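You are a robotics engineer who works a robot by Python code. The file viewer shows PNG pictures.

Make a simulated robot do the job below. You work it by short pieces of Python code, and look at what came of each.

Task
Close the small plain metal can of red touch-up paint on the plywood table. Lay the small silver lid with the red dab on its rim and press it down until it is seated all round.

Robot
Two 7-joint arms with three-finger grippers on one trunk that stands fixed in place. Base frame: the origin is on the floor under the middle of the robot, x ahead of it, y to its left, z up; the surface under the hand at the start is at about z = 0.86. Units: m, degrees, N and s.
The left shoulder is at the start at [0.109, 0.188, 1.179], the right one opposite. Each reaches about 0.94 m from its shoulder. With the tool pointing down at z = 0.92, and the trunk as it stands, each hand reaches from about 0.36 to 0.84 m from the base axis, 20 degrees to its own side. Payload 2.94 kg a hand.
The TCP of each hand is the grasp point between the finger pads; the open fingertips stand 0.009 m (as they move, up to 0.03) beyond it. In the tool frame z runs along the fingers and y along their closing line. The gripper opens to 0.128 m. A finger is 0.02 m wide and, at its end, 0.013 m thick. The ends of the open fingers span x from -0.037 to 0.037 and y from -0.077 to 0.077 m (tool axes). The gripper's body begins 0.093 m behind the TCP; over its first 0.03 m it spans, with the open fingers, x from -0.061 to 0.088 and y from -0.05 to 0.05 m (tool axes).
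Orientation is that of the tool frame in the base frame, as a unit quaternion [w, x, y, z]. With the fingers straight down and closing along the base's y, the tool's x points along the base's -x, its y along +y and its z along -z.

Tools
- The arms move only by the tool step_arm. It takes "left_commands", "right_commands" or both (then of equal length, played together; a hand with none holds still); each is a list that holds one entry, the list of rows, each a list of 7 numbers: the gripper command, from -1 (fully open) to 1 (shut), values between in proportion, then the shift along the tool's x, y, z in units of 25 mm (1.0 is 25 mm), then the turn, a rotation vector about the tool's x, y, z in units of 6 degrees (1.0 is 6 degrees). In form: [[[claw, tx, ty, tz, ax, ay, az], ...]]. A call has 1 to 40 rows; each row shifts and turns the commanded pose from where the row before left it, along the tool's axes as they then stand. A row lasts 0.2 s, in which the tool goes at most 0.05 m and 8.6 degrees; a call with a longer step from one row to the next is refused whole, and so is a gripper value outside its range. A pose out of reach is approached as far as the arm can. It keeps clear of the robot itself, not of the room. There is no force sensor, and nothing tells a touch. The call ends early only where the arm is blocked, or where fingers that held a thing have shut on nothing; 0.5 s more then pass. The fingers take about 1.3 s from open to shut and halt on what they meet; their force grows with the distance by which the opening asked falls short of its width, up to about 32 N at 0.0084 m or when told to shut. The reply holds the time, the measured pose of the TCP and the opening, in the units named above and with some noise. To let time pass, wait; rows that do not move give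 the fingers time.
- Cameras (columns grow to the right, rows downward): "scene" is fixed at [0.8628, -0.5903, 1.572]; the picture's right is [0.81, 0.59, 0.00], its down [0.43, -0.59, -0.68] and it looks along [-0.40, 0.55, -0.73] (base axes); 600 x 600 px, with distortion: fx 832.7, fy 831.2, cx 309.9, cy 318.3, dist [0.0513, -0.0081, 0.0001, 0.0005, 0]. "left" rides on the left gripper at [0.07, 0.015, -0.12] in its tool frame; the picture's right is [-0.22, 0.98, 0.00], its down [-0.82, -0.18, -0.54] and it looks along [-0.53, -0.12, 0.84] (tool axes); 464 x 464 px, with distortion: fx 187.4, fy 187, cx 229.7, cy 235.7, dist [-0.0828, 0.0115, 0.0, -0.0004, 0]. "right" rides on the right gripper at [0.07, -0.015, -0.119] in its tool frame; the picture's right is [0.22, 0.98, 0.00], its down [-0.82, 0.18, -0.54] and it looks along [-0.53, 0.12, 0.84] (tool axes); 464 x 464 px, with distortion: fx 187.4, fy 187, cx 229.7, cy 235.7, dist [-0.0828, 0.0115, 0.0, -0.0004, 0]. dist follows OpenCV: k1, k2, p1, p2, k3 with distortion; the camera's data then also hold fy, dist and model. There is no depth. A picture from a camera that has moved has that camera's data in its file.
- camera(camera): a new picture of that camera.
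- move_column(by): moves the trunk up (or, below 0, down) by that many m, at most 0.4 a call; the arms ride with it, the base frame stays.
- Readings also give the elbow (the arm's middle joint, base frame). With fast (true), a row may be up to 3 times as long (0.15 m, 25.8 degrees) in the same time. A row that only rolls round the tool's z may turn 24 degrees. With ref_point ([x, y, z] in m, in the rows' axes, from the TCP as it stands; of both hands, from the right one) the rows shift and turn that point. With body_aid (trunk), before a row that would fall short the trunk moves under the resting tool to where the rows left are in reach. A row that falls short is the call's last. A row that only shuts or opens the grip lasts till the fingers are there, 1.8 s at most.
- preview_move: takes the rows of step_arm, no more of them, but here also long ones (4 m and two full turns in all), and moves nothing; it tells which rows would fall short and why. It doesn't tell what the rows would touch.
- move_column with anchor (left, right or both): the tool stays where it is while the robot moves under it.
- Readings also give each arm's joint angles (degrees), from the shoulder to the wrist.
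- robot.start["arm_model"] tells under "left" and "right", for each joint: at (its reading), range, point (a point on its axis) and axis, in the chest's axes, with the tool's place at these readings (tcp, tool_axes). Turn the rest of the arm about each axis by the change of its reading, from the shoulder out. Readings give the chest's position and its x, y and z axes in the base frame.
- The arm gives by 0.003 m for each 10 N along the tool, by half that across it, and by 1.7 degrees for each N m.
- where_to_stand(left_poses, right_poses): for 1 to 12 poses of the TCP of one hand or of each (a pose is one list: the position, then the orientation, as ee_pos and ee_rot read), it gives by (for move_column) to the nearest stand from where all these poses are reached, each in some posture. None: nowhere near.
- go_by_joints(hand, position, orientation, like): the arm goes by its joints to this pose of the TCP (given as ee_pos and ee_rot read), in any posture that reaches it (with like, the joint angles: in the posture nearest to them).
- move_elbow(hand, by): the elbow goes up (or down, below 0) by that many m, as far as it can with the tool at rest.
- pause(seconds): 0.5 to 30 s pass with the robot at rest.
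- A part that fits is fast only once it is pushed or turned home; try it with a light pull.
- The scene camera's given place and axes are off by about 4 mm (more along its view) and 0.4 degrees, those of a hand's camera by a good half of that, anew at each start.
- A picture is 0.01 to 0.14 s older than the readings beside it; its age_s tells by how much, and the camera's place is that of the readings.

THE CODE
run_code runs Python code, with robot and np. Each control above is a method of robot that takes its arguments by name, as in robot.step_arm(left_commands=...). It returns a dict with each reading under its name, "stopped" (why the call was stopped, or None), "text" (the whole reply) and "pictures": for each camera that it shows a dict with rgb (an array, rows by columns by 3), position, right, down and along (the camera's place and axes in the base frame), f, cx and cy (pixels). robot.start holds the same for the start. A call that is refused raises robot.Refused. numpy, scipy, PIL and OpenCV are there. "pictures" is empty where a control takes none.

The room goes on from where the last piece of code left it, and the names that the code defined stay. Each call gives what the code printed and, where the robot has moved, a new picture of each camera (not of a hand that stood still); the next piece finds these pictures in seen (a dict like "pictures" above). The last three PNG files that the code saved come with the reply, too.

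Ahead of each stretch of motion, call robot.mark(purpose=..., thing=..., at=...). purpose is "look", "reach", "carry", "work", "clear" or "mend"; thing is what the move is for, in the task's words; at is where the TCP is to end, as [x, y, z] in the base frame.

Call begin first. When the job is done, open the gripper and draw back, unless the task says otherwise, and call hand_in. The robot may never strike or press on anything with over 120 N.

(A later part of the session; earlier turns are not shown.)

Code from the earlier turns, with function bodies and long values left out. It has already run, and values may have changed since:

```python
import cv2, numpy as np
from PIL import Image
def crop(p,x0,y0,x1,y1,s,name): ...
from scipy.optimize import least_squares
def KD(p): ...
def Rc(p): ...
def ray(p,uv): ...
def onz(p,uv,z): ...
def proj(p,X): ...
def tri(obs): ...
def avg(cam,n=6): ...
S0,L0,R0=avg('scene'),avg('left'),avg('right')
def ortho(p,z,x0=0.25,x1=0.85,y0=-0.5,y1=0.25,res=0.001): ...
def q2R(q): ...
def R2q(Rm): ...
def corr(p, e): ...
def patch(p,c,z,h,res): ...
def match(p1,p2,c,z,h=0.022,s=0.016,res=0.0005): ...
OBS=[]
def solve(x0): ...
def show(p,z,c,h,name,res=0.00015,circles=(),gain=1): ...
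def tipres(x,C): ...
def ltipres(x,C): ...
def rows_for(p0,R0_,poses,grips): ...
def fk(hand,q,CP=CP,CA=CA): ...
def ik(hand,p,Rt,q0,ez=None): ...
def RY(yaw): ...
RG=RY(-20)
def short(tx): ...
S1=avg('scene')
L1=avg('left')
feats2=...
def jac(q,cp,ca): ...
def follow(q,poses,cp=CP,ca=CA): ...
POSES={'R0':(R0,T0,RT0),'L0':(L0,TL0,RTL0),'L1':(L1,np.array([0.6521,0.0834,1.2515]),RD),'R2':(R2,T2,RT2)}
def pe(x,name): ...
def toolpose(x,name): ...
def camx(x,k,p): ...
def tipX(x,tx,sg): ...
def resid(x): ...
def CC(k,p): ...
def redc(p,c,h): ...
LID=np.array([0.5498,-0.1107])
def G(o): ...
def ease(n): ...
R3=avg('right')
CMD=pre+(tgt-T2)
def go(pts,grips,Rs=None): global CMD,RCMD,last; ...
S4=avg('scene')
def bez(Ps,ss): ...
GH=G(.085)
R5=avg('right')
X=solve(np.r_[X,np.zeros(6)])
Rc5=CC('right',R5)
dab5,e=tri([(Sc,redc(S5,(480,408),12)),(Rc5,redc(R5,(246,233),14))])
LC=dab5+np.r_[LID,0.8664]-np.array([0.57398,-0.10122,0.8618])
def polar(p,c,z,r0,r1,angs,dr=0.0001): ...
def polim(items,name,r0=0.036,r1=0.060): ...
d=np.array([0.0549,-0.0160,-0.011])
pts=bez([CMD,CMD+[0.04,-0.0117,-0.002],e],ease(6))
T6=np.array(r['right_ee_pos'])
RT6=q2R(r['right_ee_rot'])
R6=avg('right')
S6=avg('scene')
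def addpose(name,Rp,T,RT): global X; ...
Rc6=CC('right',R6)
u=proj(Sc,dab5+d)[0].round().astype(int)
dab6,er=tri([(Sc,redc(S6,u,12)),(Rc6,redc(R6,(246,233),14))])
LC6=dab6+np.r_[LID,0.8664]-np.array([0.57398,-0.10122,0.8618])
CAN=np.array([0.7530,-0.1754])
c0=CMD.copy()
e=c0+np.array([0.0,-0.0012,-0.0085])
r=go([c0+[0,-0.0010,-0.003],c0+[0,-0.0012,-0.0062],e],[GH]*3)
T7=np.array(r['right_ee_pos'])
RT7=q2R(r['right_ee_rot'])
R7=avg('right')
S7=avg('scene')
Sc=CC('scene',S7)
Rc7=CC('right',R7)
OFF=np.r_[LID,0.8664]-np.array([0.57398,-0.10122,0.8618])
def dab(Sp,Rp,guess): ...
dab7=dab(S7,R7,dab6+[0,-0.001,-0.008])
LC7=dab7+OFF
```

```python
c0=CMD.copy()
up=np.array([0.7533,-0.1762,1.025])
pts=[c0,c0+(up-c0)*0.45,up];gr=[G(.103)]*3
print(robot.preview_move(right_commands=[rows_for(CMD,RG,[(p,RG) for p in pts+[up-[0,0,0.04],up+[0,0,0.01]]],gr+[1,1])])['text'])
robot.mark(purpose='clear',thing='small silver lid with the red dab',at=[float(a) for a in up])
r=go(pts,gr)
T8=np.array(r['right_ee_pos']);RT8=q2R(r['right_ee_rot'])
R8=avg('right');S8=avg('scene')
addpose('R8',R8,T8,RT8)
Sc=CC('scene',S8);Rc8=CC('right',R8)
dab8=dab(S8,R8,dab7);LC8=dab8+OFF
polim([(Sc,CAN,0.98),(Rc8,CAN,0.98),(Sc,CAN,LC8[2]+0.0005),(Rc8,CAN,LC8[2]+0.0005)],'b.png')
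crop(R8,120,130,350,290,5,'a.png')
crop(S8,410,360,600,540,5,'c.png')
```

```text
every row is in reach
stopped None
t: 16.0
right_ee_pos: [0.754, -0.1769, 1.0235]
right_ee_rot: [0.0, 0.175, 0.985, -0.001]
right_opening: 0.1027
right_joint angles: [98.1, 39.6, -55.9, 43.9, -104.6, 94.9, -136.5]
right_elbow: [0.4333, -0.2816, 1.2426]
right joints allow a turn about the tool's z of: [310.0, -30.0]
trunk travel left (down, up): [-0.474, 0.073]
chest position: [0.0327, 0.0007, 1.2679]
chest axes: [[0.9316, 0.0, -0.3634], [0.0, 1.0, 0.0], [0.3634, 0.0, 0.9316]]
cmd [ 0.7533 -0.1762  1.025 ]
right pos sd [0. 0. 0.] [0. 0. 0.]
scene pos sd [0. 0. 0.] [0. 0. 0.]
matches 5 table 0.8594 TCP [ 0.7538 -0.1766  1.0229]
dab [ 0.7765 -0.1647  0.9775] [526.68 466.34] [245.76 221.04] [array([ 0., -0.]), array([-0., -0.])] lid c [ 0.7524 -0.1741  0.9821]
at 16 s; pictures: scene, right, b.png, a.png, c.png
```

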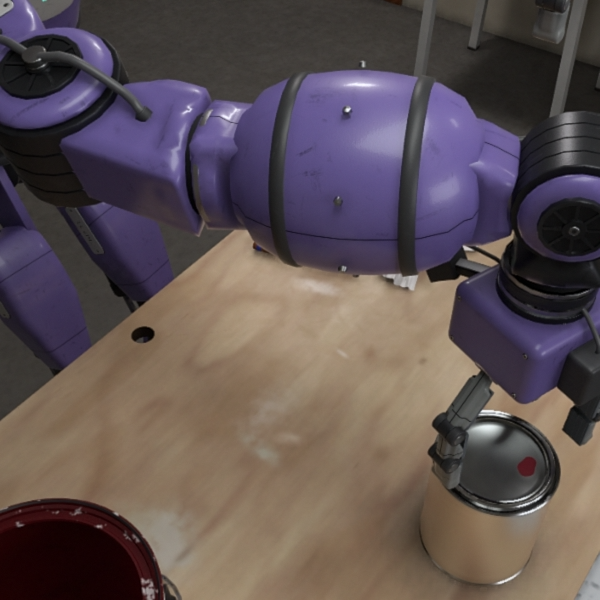

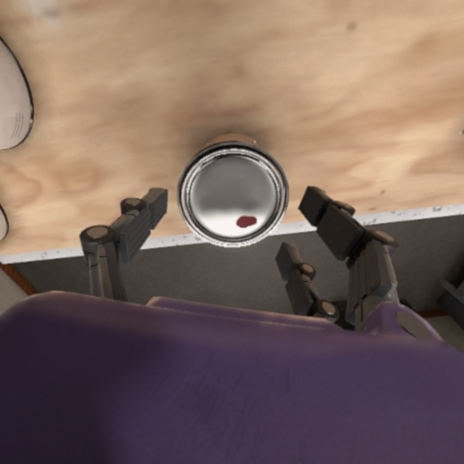

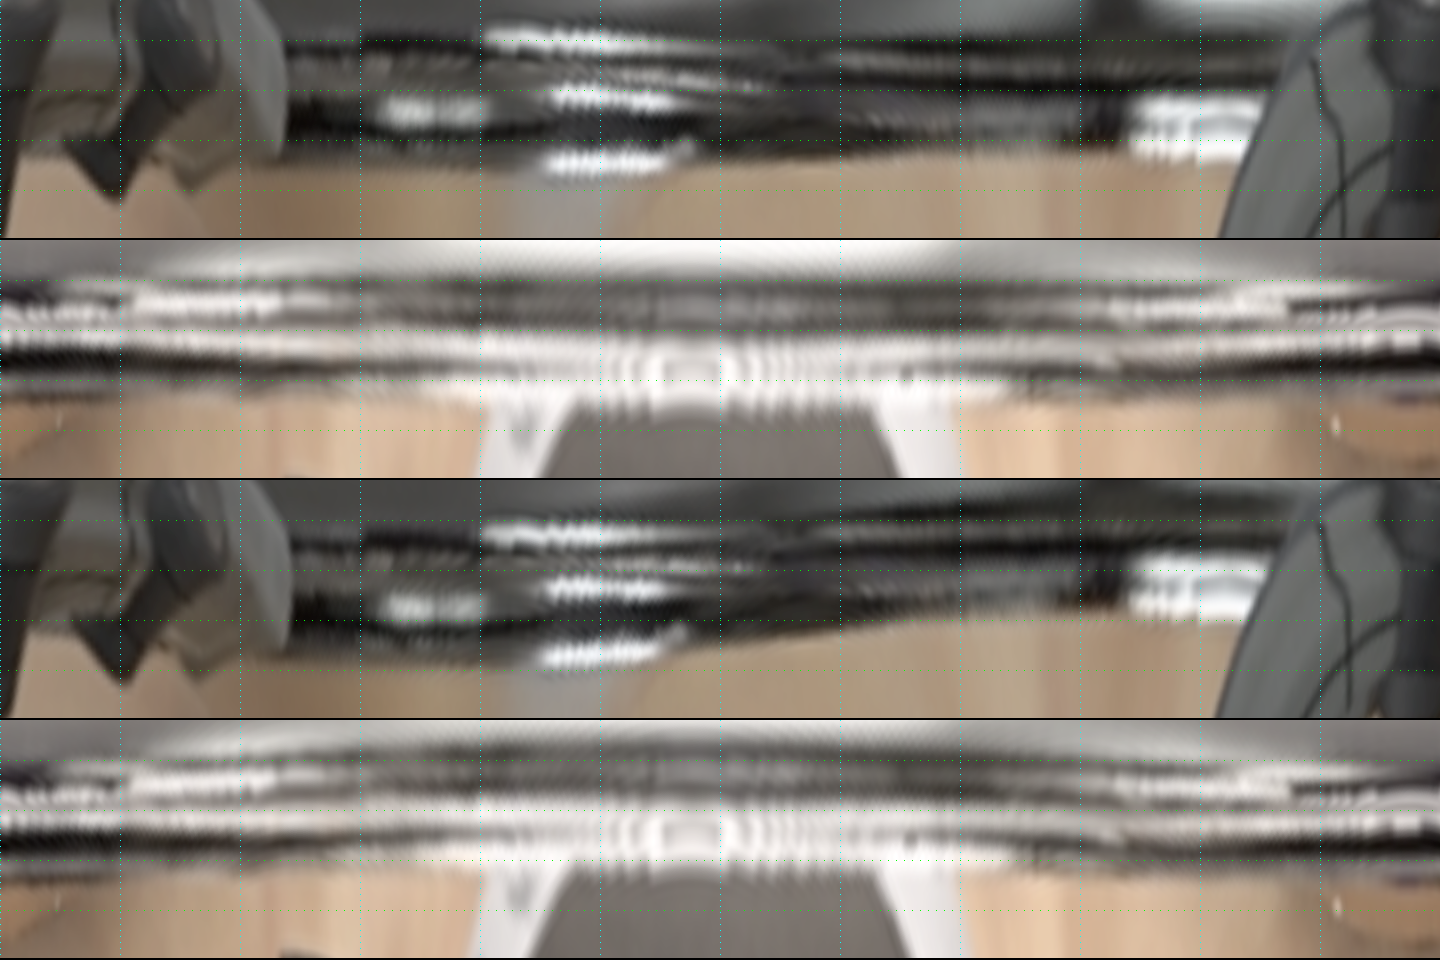

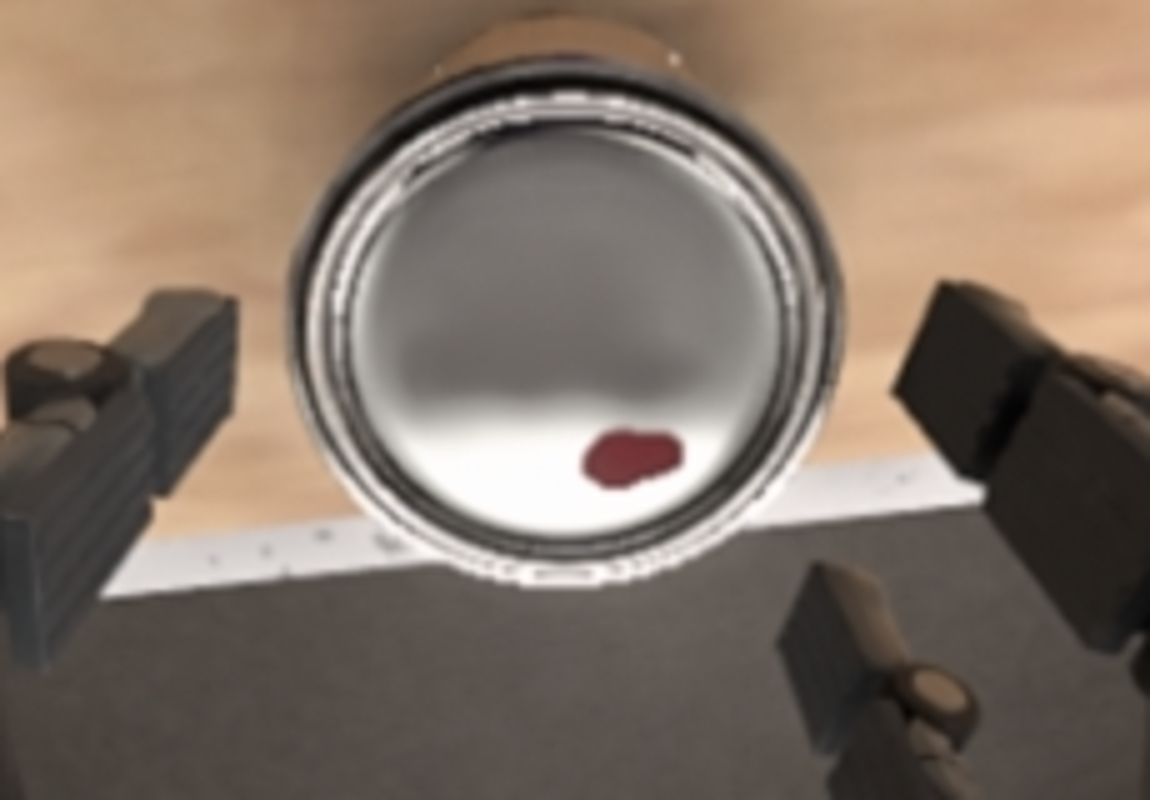

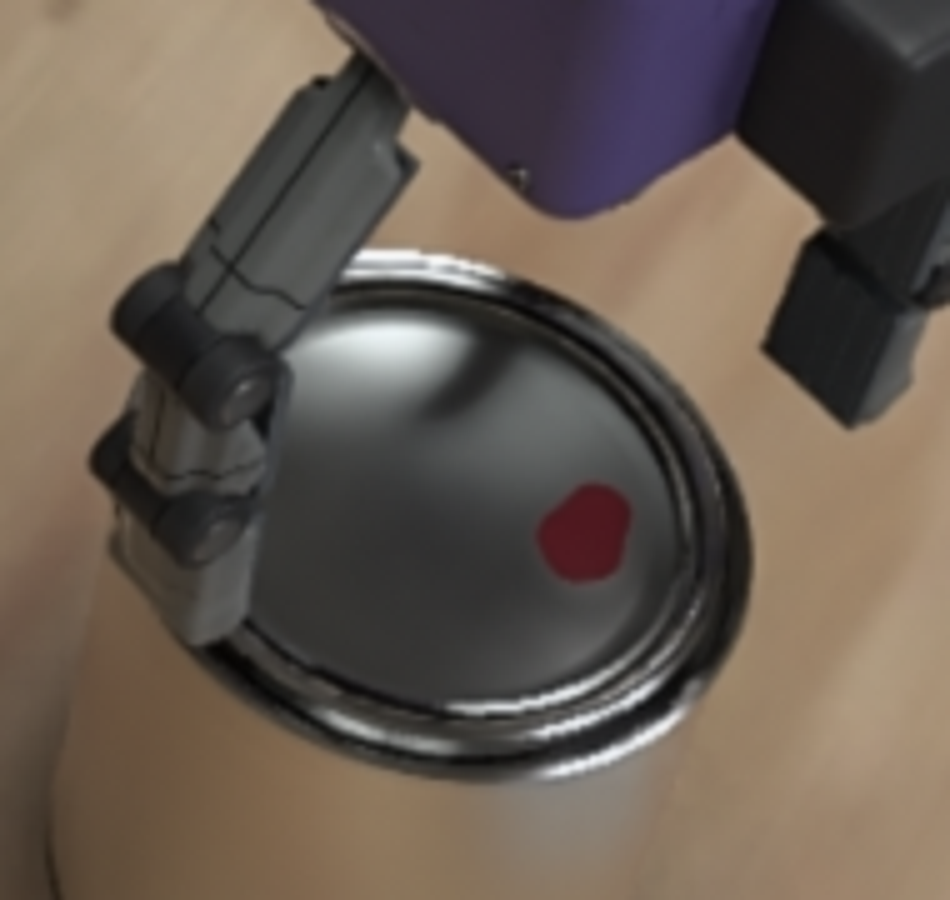

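```python
c0=CMD.copy();PX=np.array([0.7527,-0.1753])
h=np.r_[PX,1.019]
pts=[c0+(h-c0)*s for s in np.arange(1,7)/6]+[np.r_[PX,z] for z in (1.015,1.010,1.005,1.000,0.996,0.992,0.989,0.989)]
robot.mark(purpose='work',thing='small silver lid with the red dab',at=[float(PX[0]),float(PX[1]),1.001])
r=go(pts,[1]*len(pts))
T9=np.array(r['right_ee_pos']);RT9=q2R(r['right_ee_rot'])
print('force about',(T9[2]-CMD[2])/0.0003)
R9=avg('right');S9=avg('scene')
crop(R9,120,130,350,290,5,'a.png')
crop(S9,410,360,600,540,5,'c.png')
polim([(CC('scene',S8),CAN,0.98),(CC('scene',S9),CAN,0.98),(Rc8,CAN,0.98),(CC('right',R9),CAN,0.98)],'b.png')
```

```text
stopped None
t: 18.9
right_ee_pos: [0.7538, -0.1718, 0.9967]
right_ee_rot: [0.002, 0.175, 0.985, 0.003]
right_opening: 0.0
right_joint angles: [96.3, 38.2, -56.5, 42.7, -104.8, 92.0, -136.8]
right_elbow: [0.4354, -0.276, 1.2326]
right joints allow a turn about the tool's z of: [310.0, -30.0]
trunk travel left (down, up): [-0.474, 0.073]
chest position: [0.0336, -0.0002, 1.2686]
chest axes: [[0.932, -0.0003, -0.3624], [0.0, 1.0, -0.0009], [0.3624, 0.0009, 0.932]]
cmd [ 0.7527 -0.1753  0.989 ]
force about 25.666666666666803
right pos sd [0. 0. 0.] [0. 0. 0.]
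scene pos sd [0. 0. 0.] [0. 0. 0.]
at 19 s; pictures: scene, right, a.png, c.png, b.png
```

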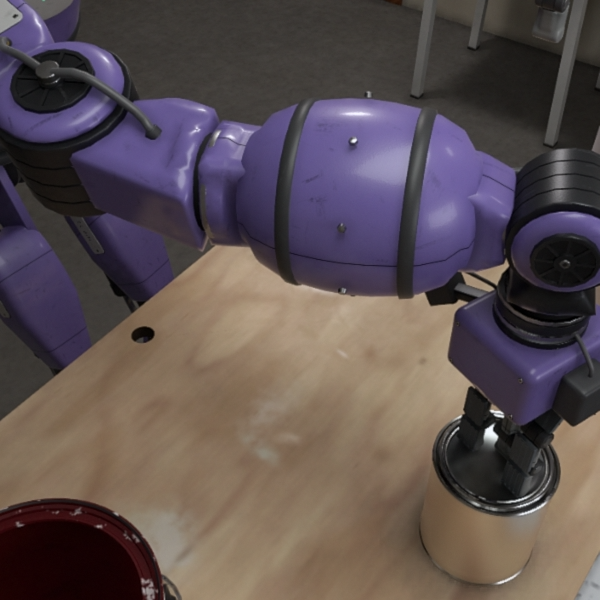

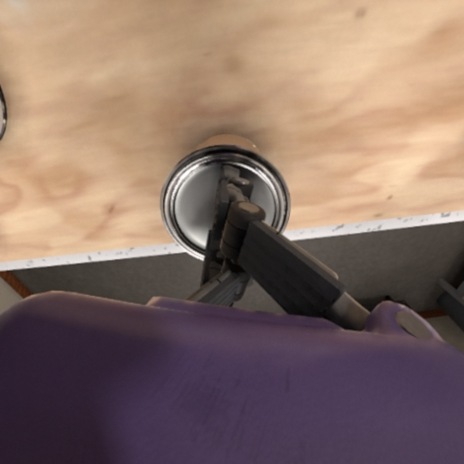

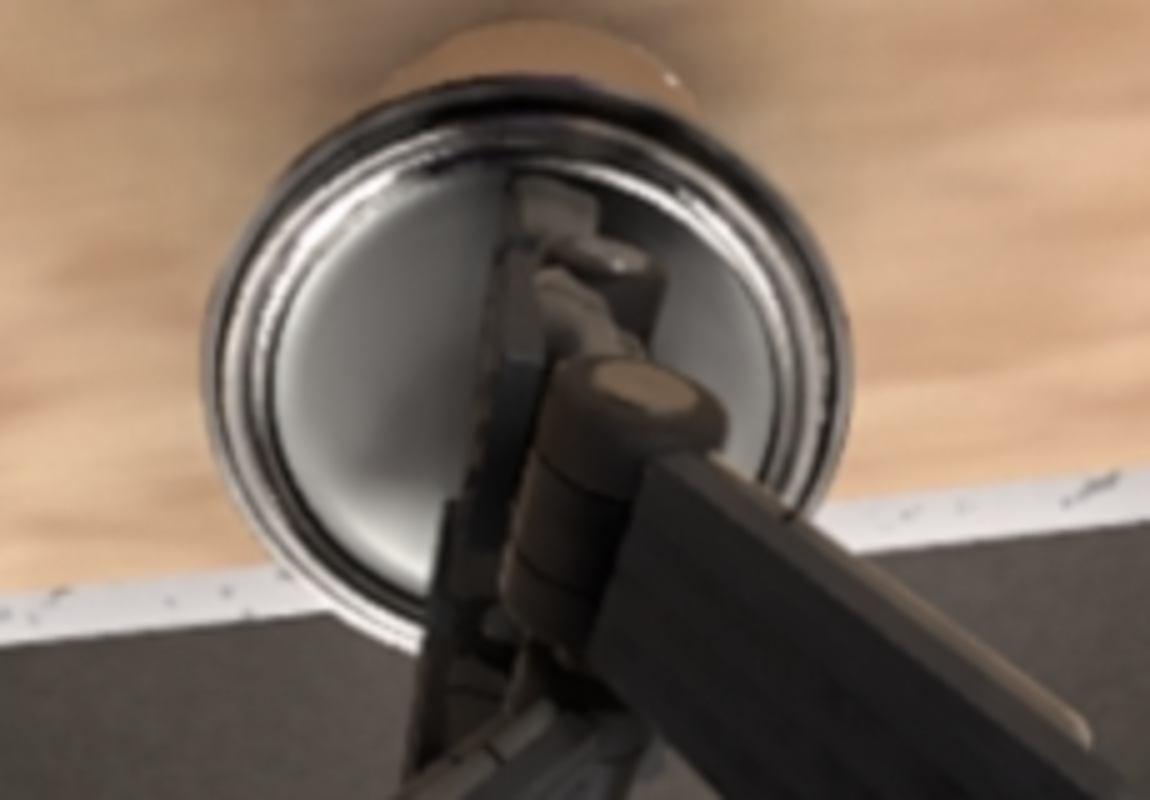

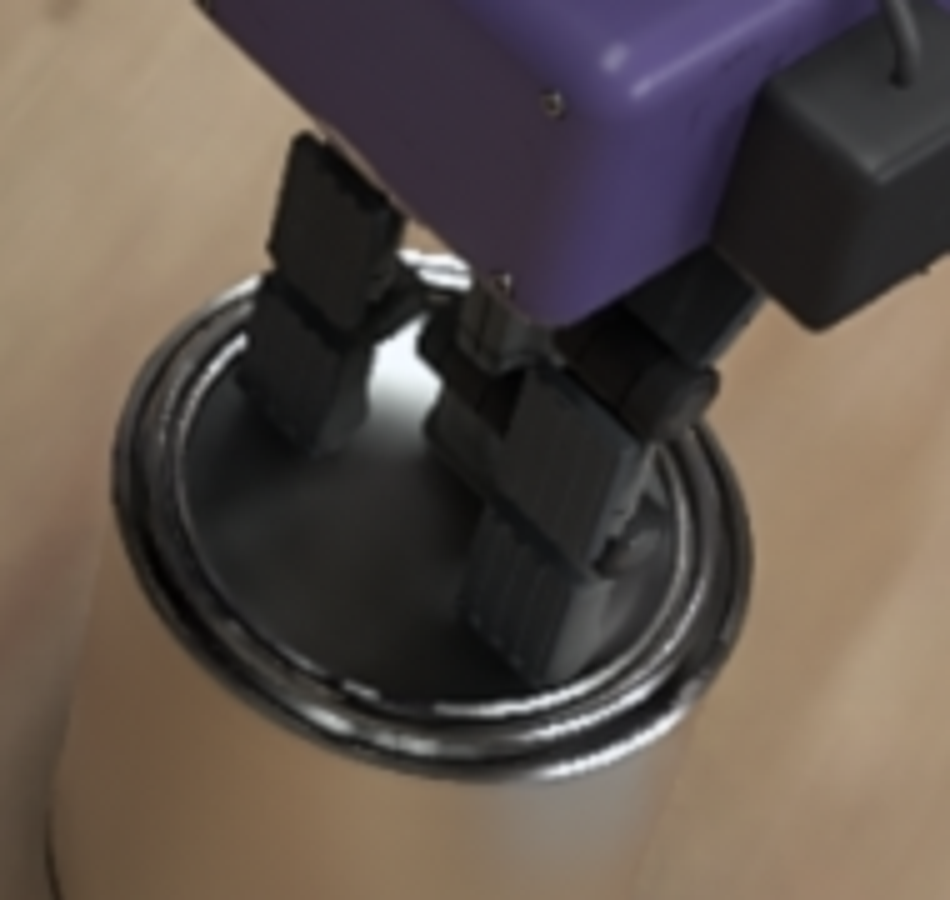

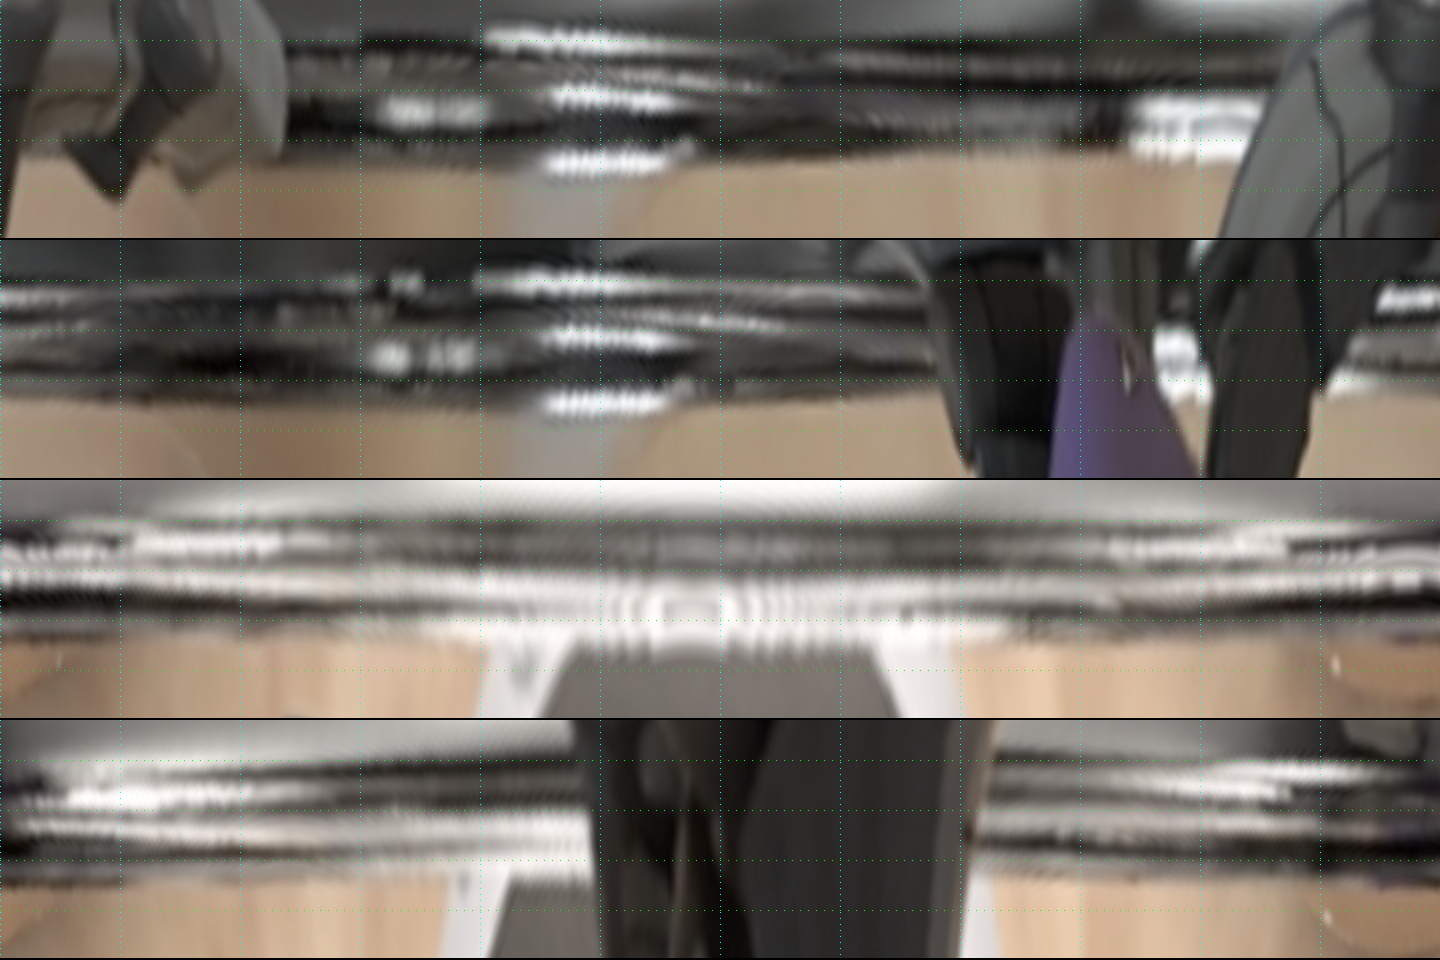

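```python
addpose('R9',R9,T9,RT9)
Sc=CC('scene',S9);Rc9=CC('right',R9);Tt,Rt=toolpose(X,'R9')
def cropg(p,x0,y0,x1,y1,s,name,g=0.55):
    a=(255*(p['rgb'][y0:y1,x0:x1]/255.)**g).astype(np.uint8)
    im=Image.fromarray(a).resize(((x1-x0)*s,(y1-y0)*s),Image.BICUBIC)
    if name: im.save(name)
    return np.array(im)
Xw,er=tri([(Rc9,np.array([514,175])/5-.5+[120,130]),(Sc,np.array([236,382])/5-.5+[410,360])]);print(Xw.round(4),((Xw-Tt)@Rt*1000).round(1),er)
for s in [(236,382),(305,457),(463,620),(540,688),(425,432),(495,495)]:
    print(s,((onz(Sc,np.array(s)/5-.5+[410,360],Xw[2])[0]-Tt)@Rt*1000).round(1))
cropg(S9,425,380,570,525,7,'a.png');cropg(R9,150,130,310,320,5,'b.png')
```

```text
matches 4 table 0.8594 TCP [ 0.7543 -0.1717  0.9969]
[ 0.7147 -0.1716  0.9772] [ 37.2 -13.7  19.6] [array([0.1, 0.2]), array([-0.2,  0. ])]
(236, 382) [ 37.1 -13.5  19.6]
(305, 457) [ 19.  -14.1  19.6]
(463, 620) [-19.2 -14.2  19.7]
(540, 688) [-35.4 -12.7  19.8]
(425, 432) [11.6  6.1 19.8]
(495, 495) [-4.2  7.1 19.8]
at 19 s; pictures: a.png, b.png
```

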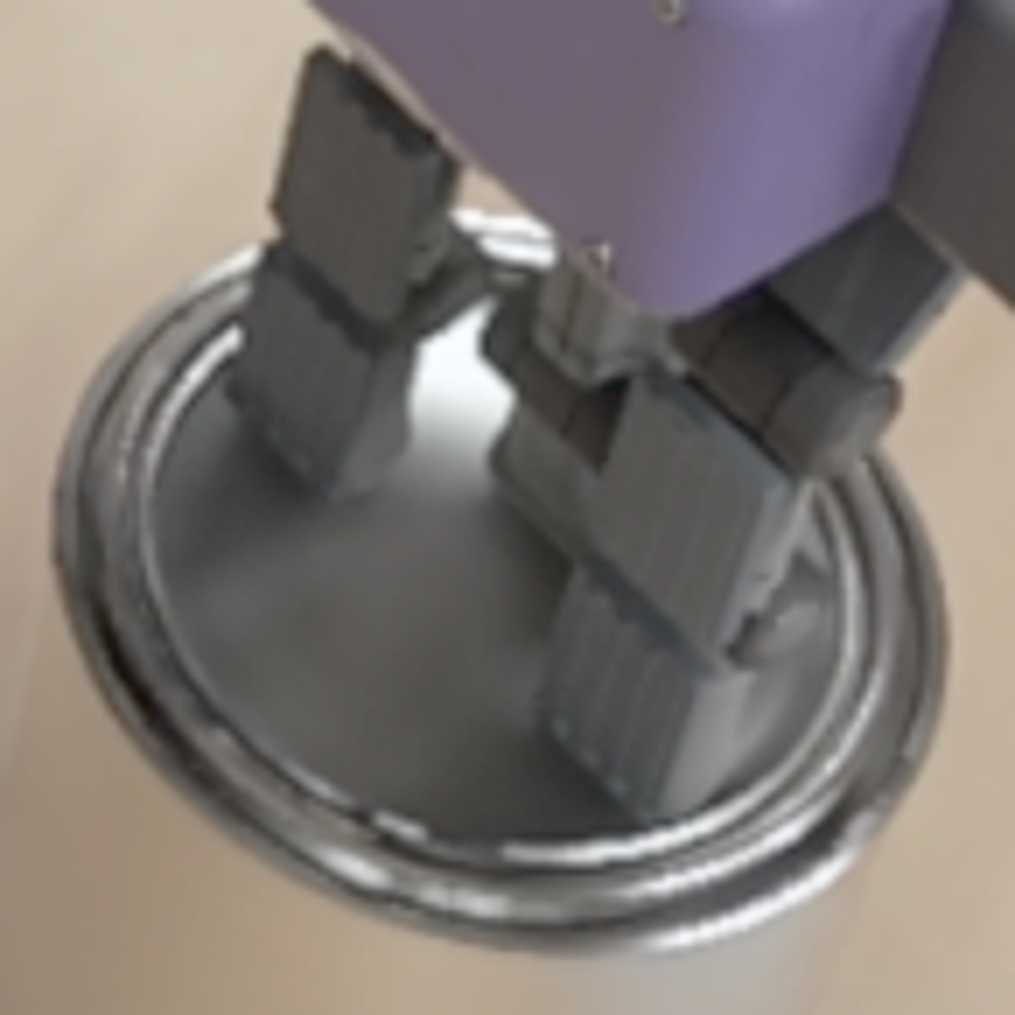

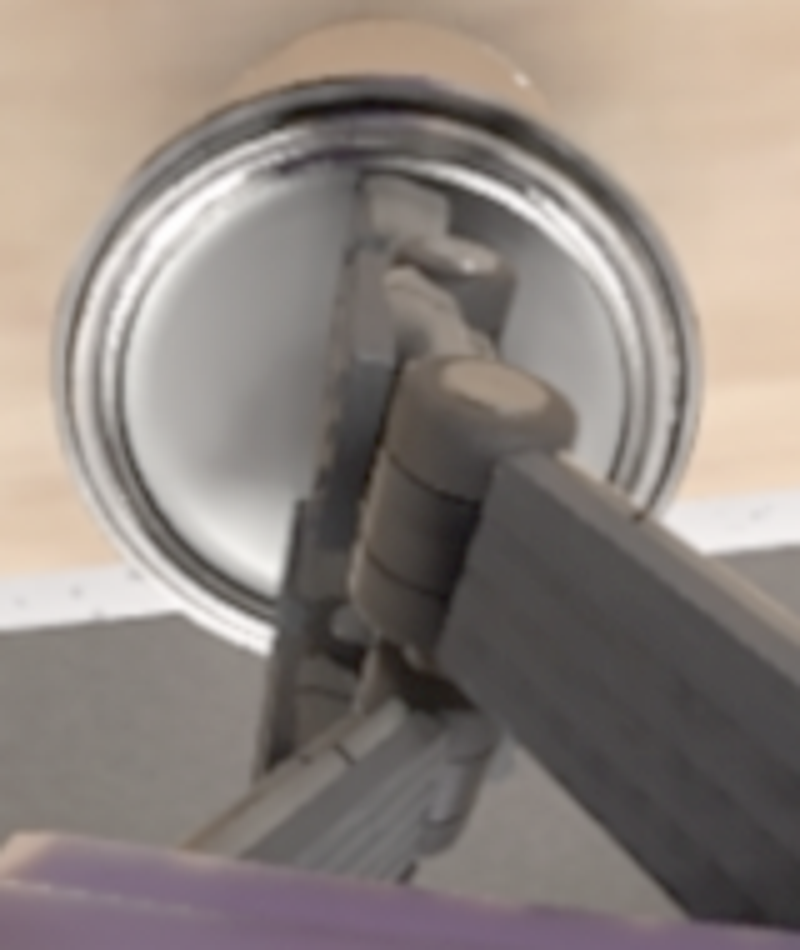

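```python
PX=np.array([0.7532,-0.1730])
c0=CMD.copy();e=np.r_[PX,0.9765]
robot.mark(purpose='work',thing='small silver lid with the red dab',at=[float(PX[0]),float(PX[1]),0.993])
r=go([c0+(e-c0)*s for s in (0.3,0.6,0.85,1,1)],[1]*5)
T10=np.array(r['right_ee_pos']);RT10=q2R(r['right_ee_rot'])
print('force about',(T10[2]-CMD[2])/0.0003)
R10=avg('right');S10=avg('scene')
addpose('R10',R10,T10,RT10)
Image.fromarray(np.hstack([cropg(p,425,380,570,525,5,None,0.7) for p in (S9,S10)])).save('a.png')
Image.fromarray(np.hstack([cropg(p,155,130,300,275,5,None,0.7) for p in (R9,R10)])).save('c.png')
polim([(CC('scene',S9),CAN,0.98),(CC('scene',S10),CAN,0.98),(CC('right',R9),CAN,0.98),(CC('right',R10),CAN,0.98)],'b.png')
```

```text
stopped None
t: 19.9
right_ee_pos: [0.7534, -0.1698, 0.9956]
right_ee_rot: [0.003, 0.173, 0.985, 0.001]
right_opening: 0.0
right_joint angles: [96.5, 37.6, -56.8, 41.6, -105.0, 91.7, -137.3]
right_elbow: [0.4336, -0.2748, 1.228]
right joints allow a turn about the tool's z of: [310.0, -30.0]
trunk travel left (down, up): [-0.474, 0.073]
chest position: [0.0302, 0.002, 1.2696]
chest axes: [[0.9328, -0.0003, -0.3604], [0.0, 1.0, -0.0009], [0.3604, 0.0008, 0.9328]]
cmd [ 0.7532 -0.173   0.9765]
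force about 63.66666666666669
right pos sd [0. 0. 0.] [0. 0. 0.]
scene pos sd [0. 0. 0.] [0. 0. 0.]
matches 4 table 0.8594 TCP [ 0.7532 -0.1694  0.9953]
at 20 s; pictures: scene, a.png, c.png, b.png
```

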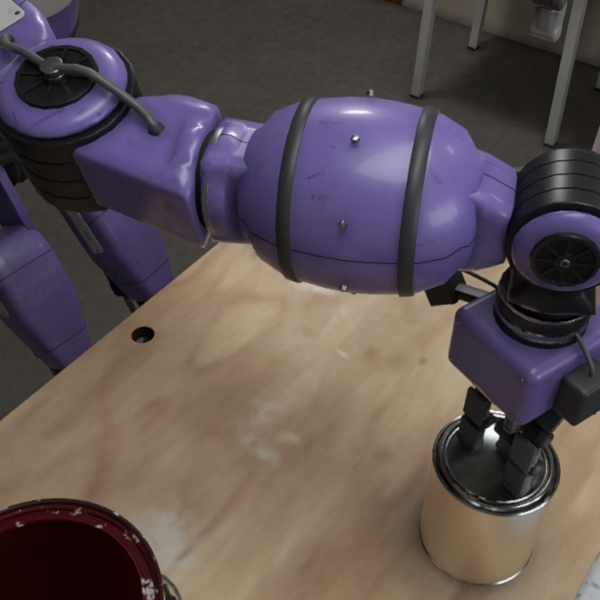

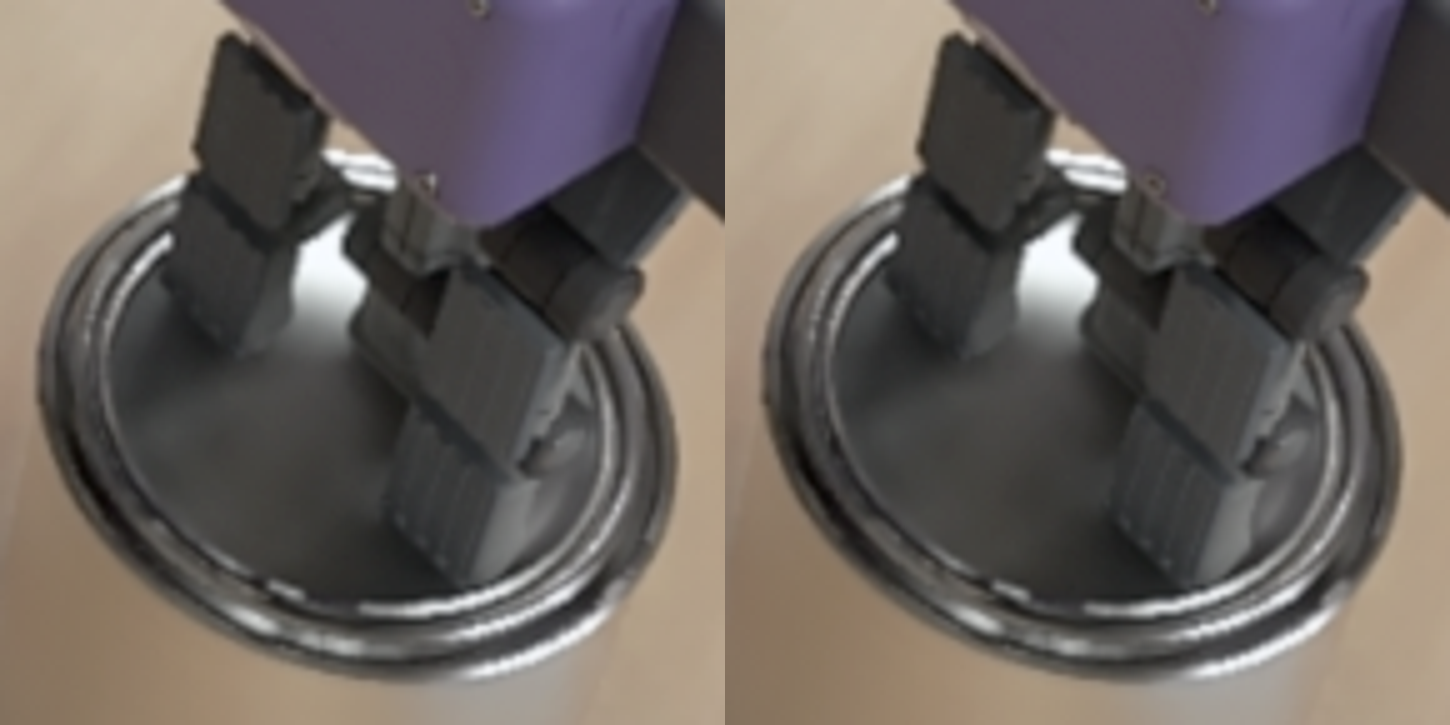

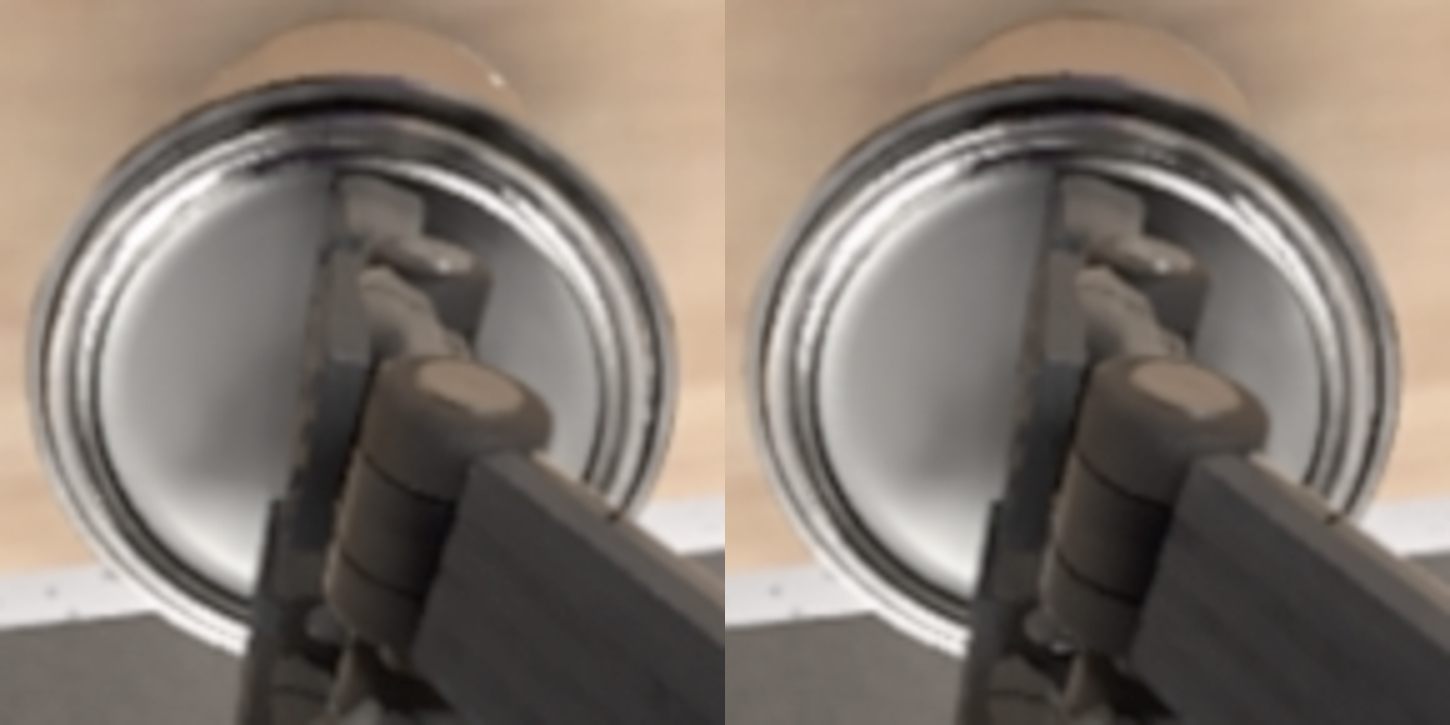

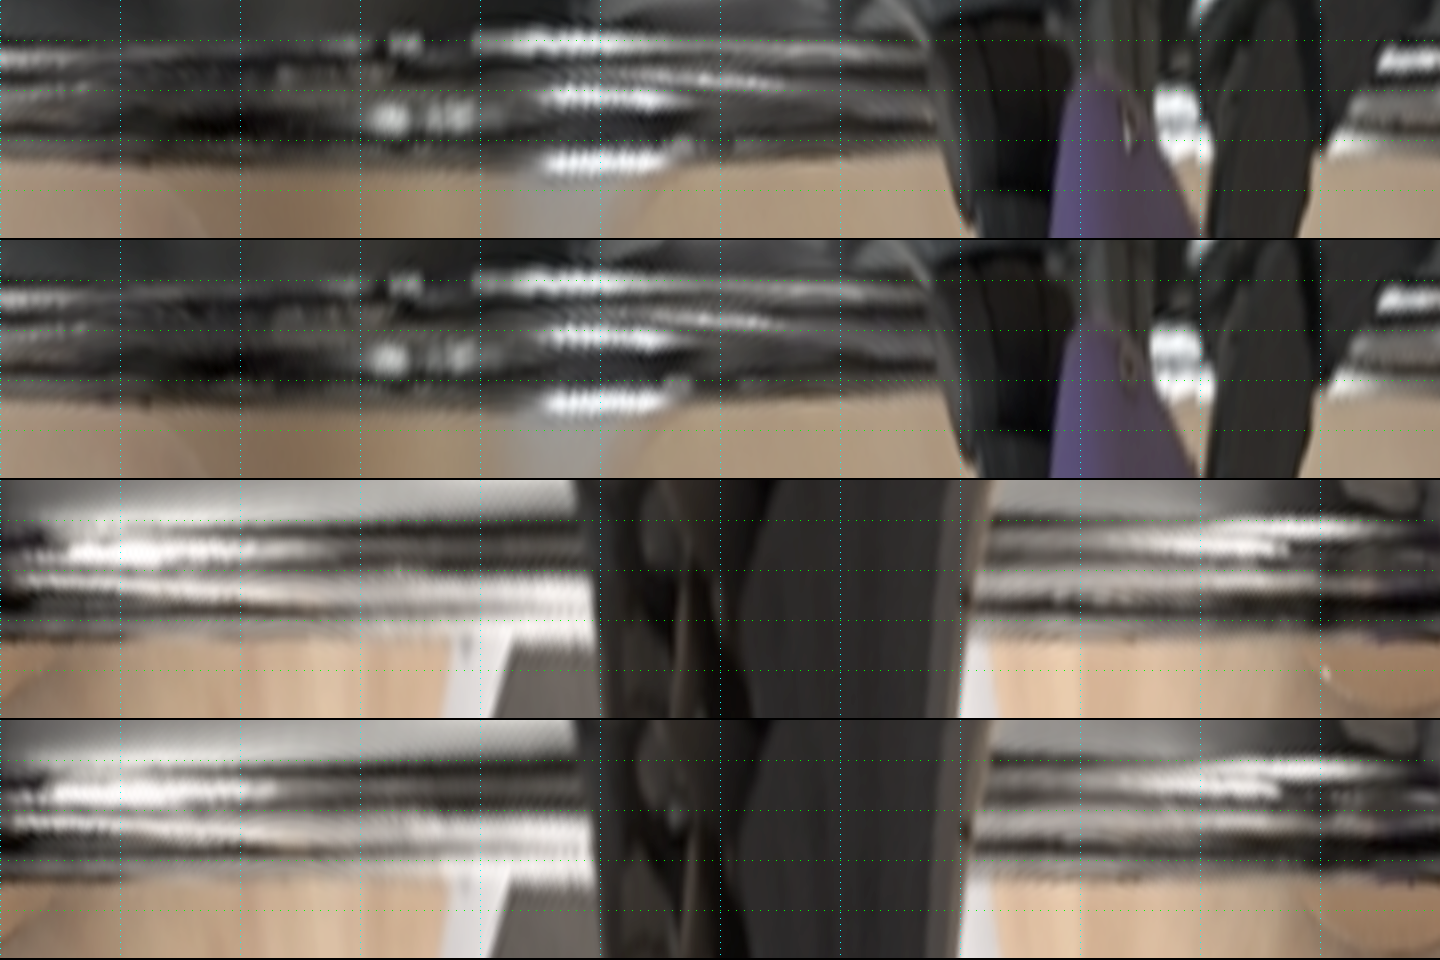

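```python
def polim2(items,name,r0,r1,dr=0.00005):
    ims=[]
    for p,c,z in items:
        im,rs,_=polar(p,c,z,r0,r1,np.arange(-180,180,0.25),dr); im=(255*(im/255.)**0.7).astype(np.uint8).copy()
        for rr in np.arange(0.035,r1-1e-6,0.005): im[int(round((rr-r0)/dr)),::8]=(0,255,0)
        im[::6,::120]=(0,255,255); im[-2:]=0; ims.append(im)
    Image.fromarray(np.vstack(ims)).save(name)
polim2([(CC('scene',S4),CAN,0.975),(CC('right',R5),CAN,0.975)],'a.png',0.034,0.058)
polim2([(CC('scene',S1),LID,0.8664),(CC('right',R3),LID+[0,0.0005],0.8664)],'b.png',0.030,0.054)
Image.fromarray(np.hstack([cropg(p,425,400,570,525,6,None,0.7) for p in (S4,S8)])).save('c.png')
for nm,p in (('S7',S7),('S8',S8),('S9',S9),('S10',S10)):
    im,rs,_=polar(CC('scene',p),CAN,0.98,0.036,0.058,np.arange(-40,-22,0.25),0.00002); pr=im.astype(float).mean((1,2))
    out=[]
    for a,b in ((0.0385,0.042),(0.044,0.048),(0.0505,0.054)):
        m=(rs>a)&(rs<b);w=np.clip(pr[m]-0.75*pr[m].max(),0,None);out.append(round(1000*(w*rs[m]).sum()/w.sum(),2))
    print(nm,out)
```

```text
S7 [np.float64(39.4), np.float64(44.7), np.float64(52.16)]
S8 [np.float64(40.19), np.float64(45.45), np.float64(52.26)]
S9 [np.float64(40.27), np.float64(45.53), np.float64(52.27)]
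S10 [np.float64(40.24), np.float64(45.5), np.float64(52.26)]
at 20 s; pictures: a.png, b.png, c.png
```

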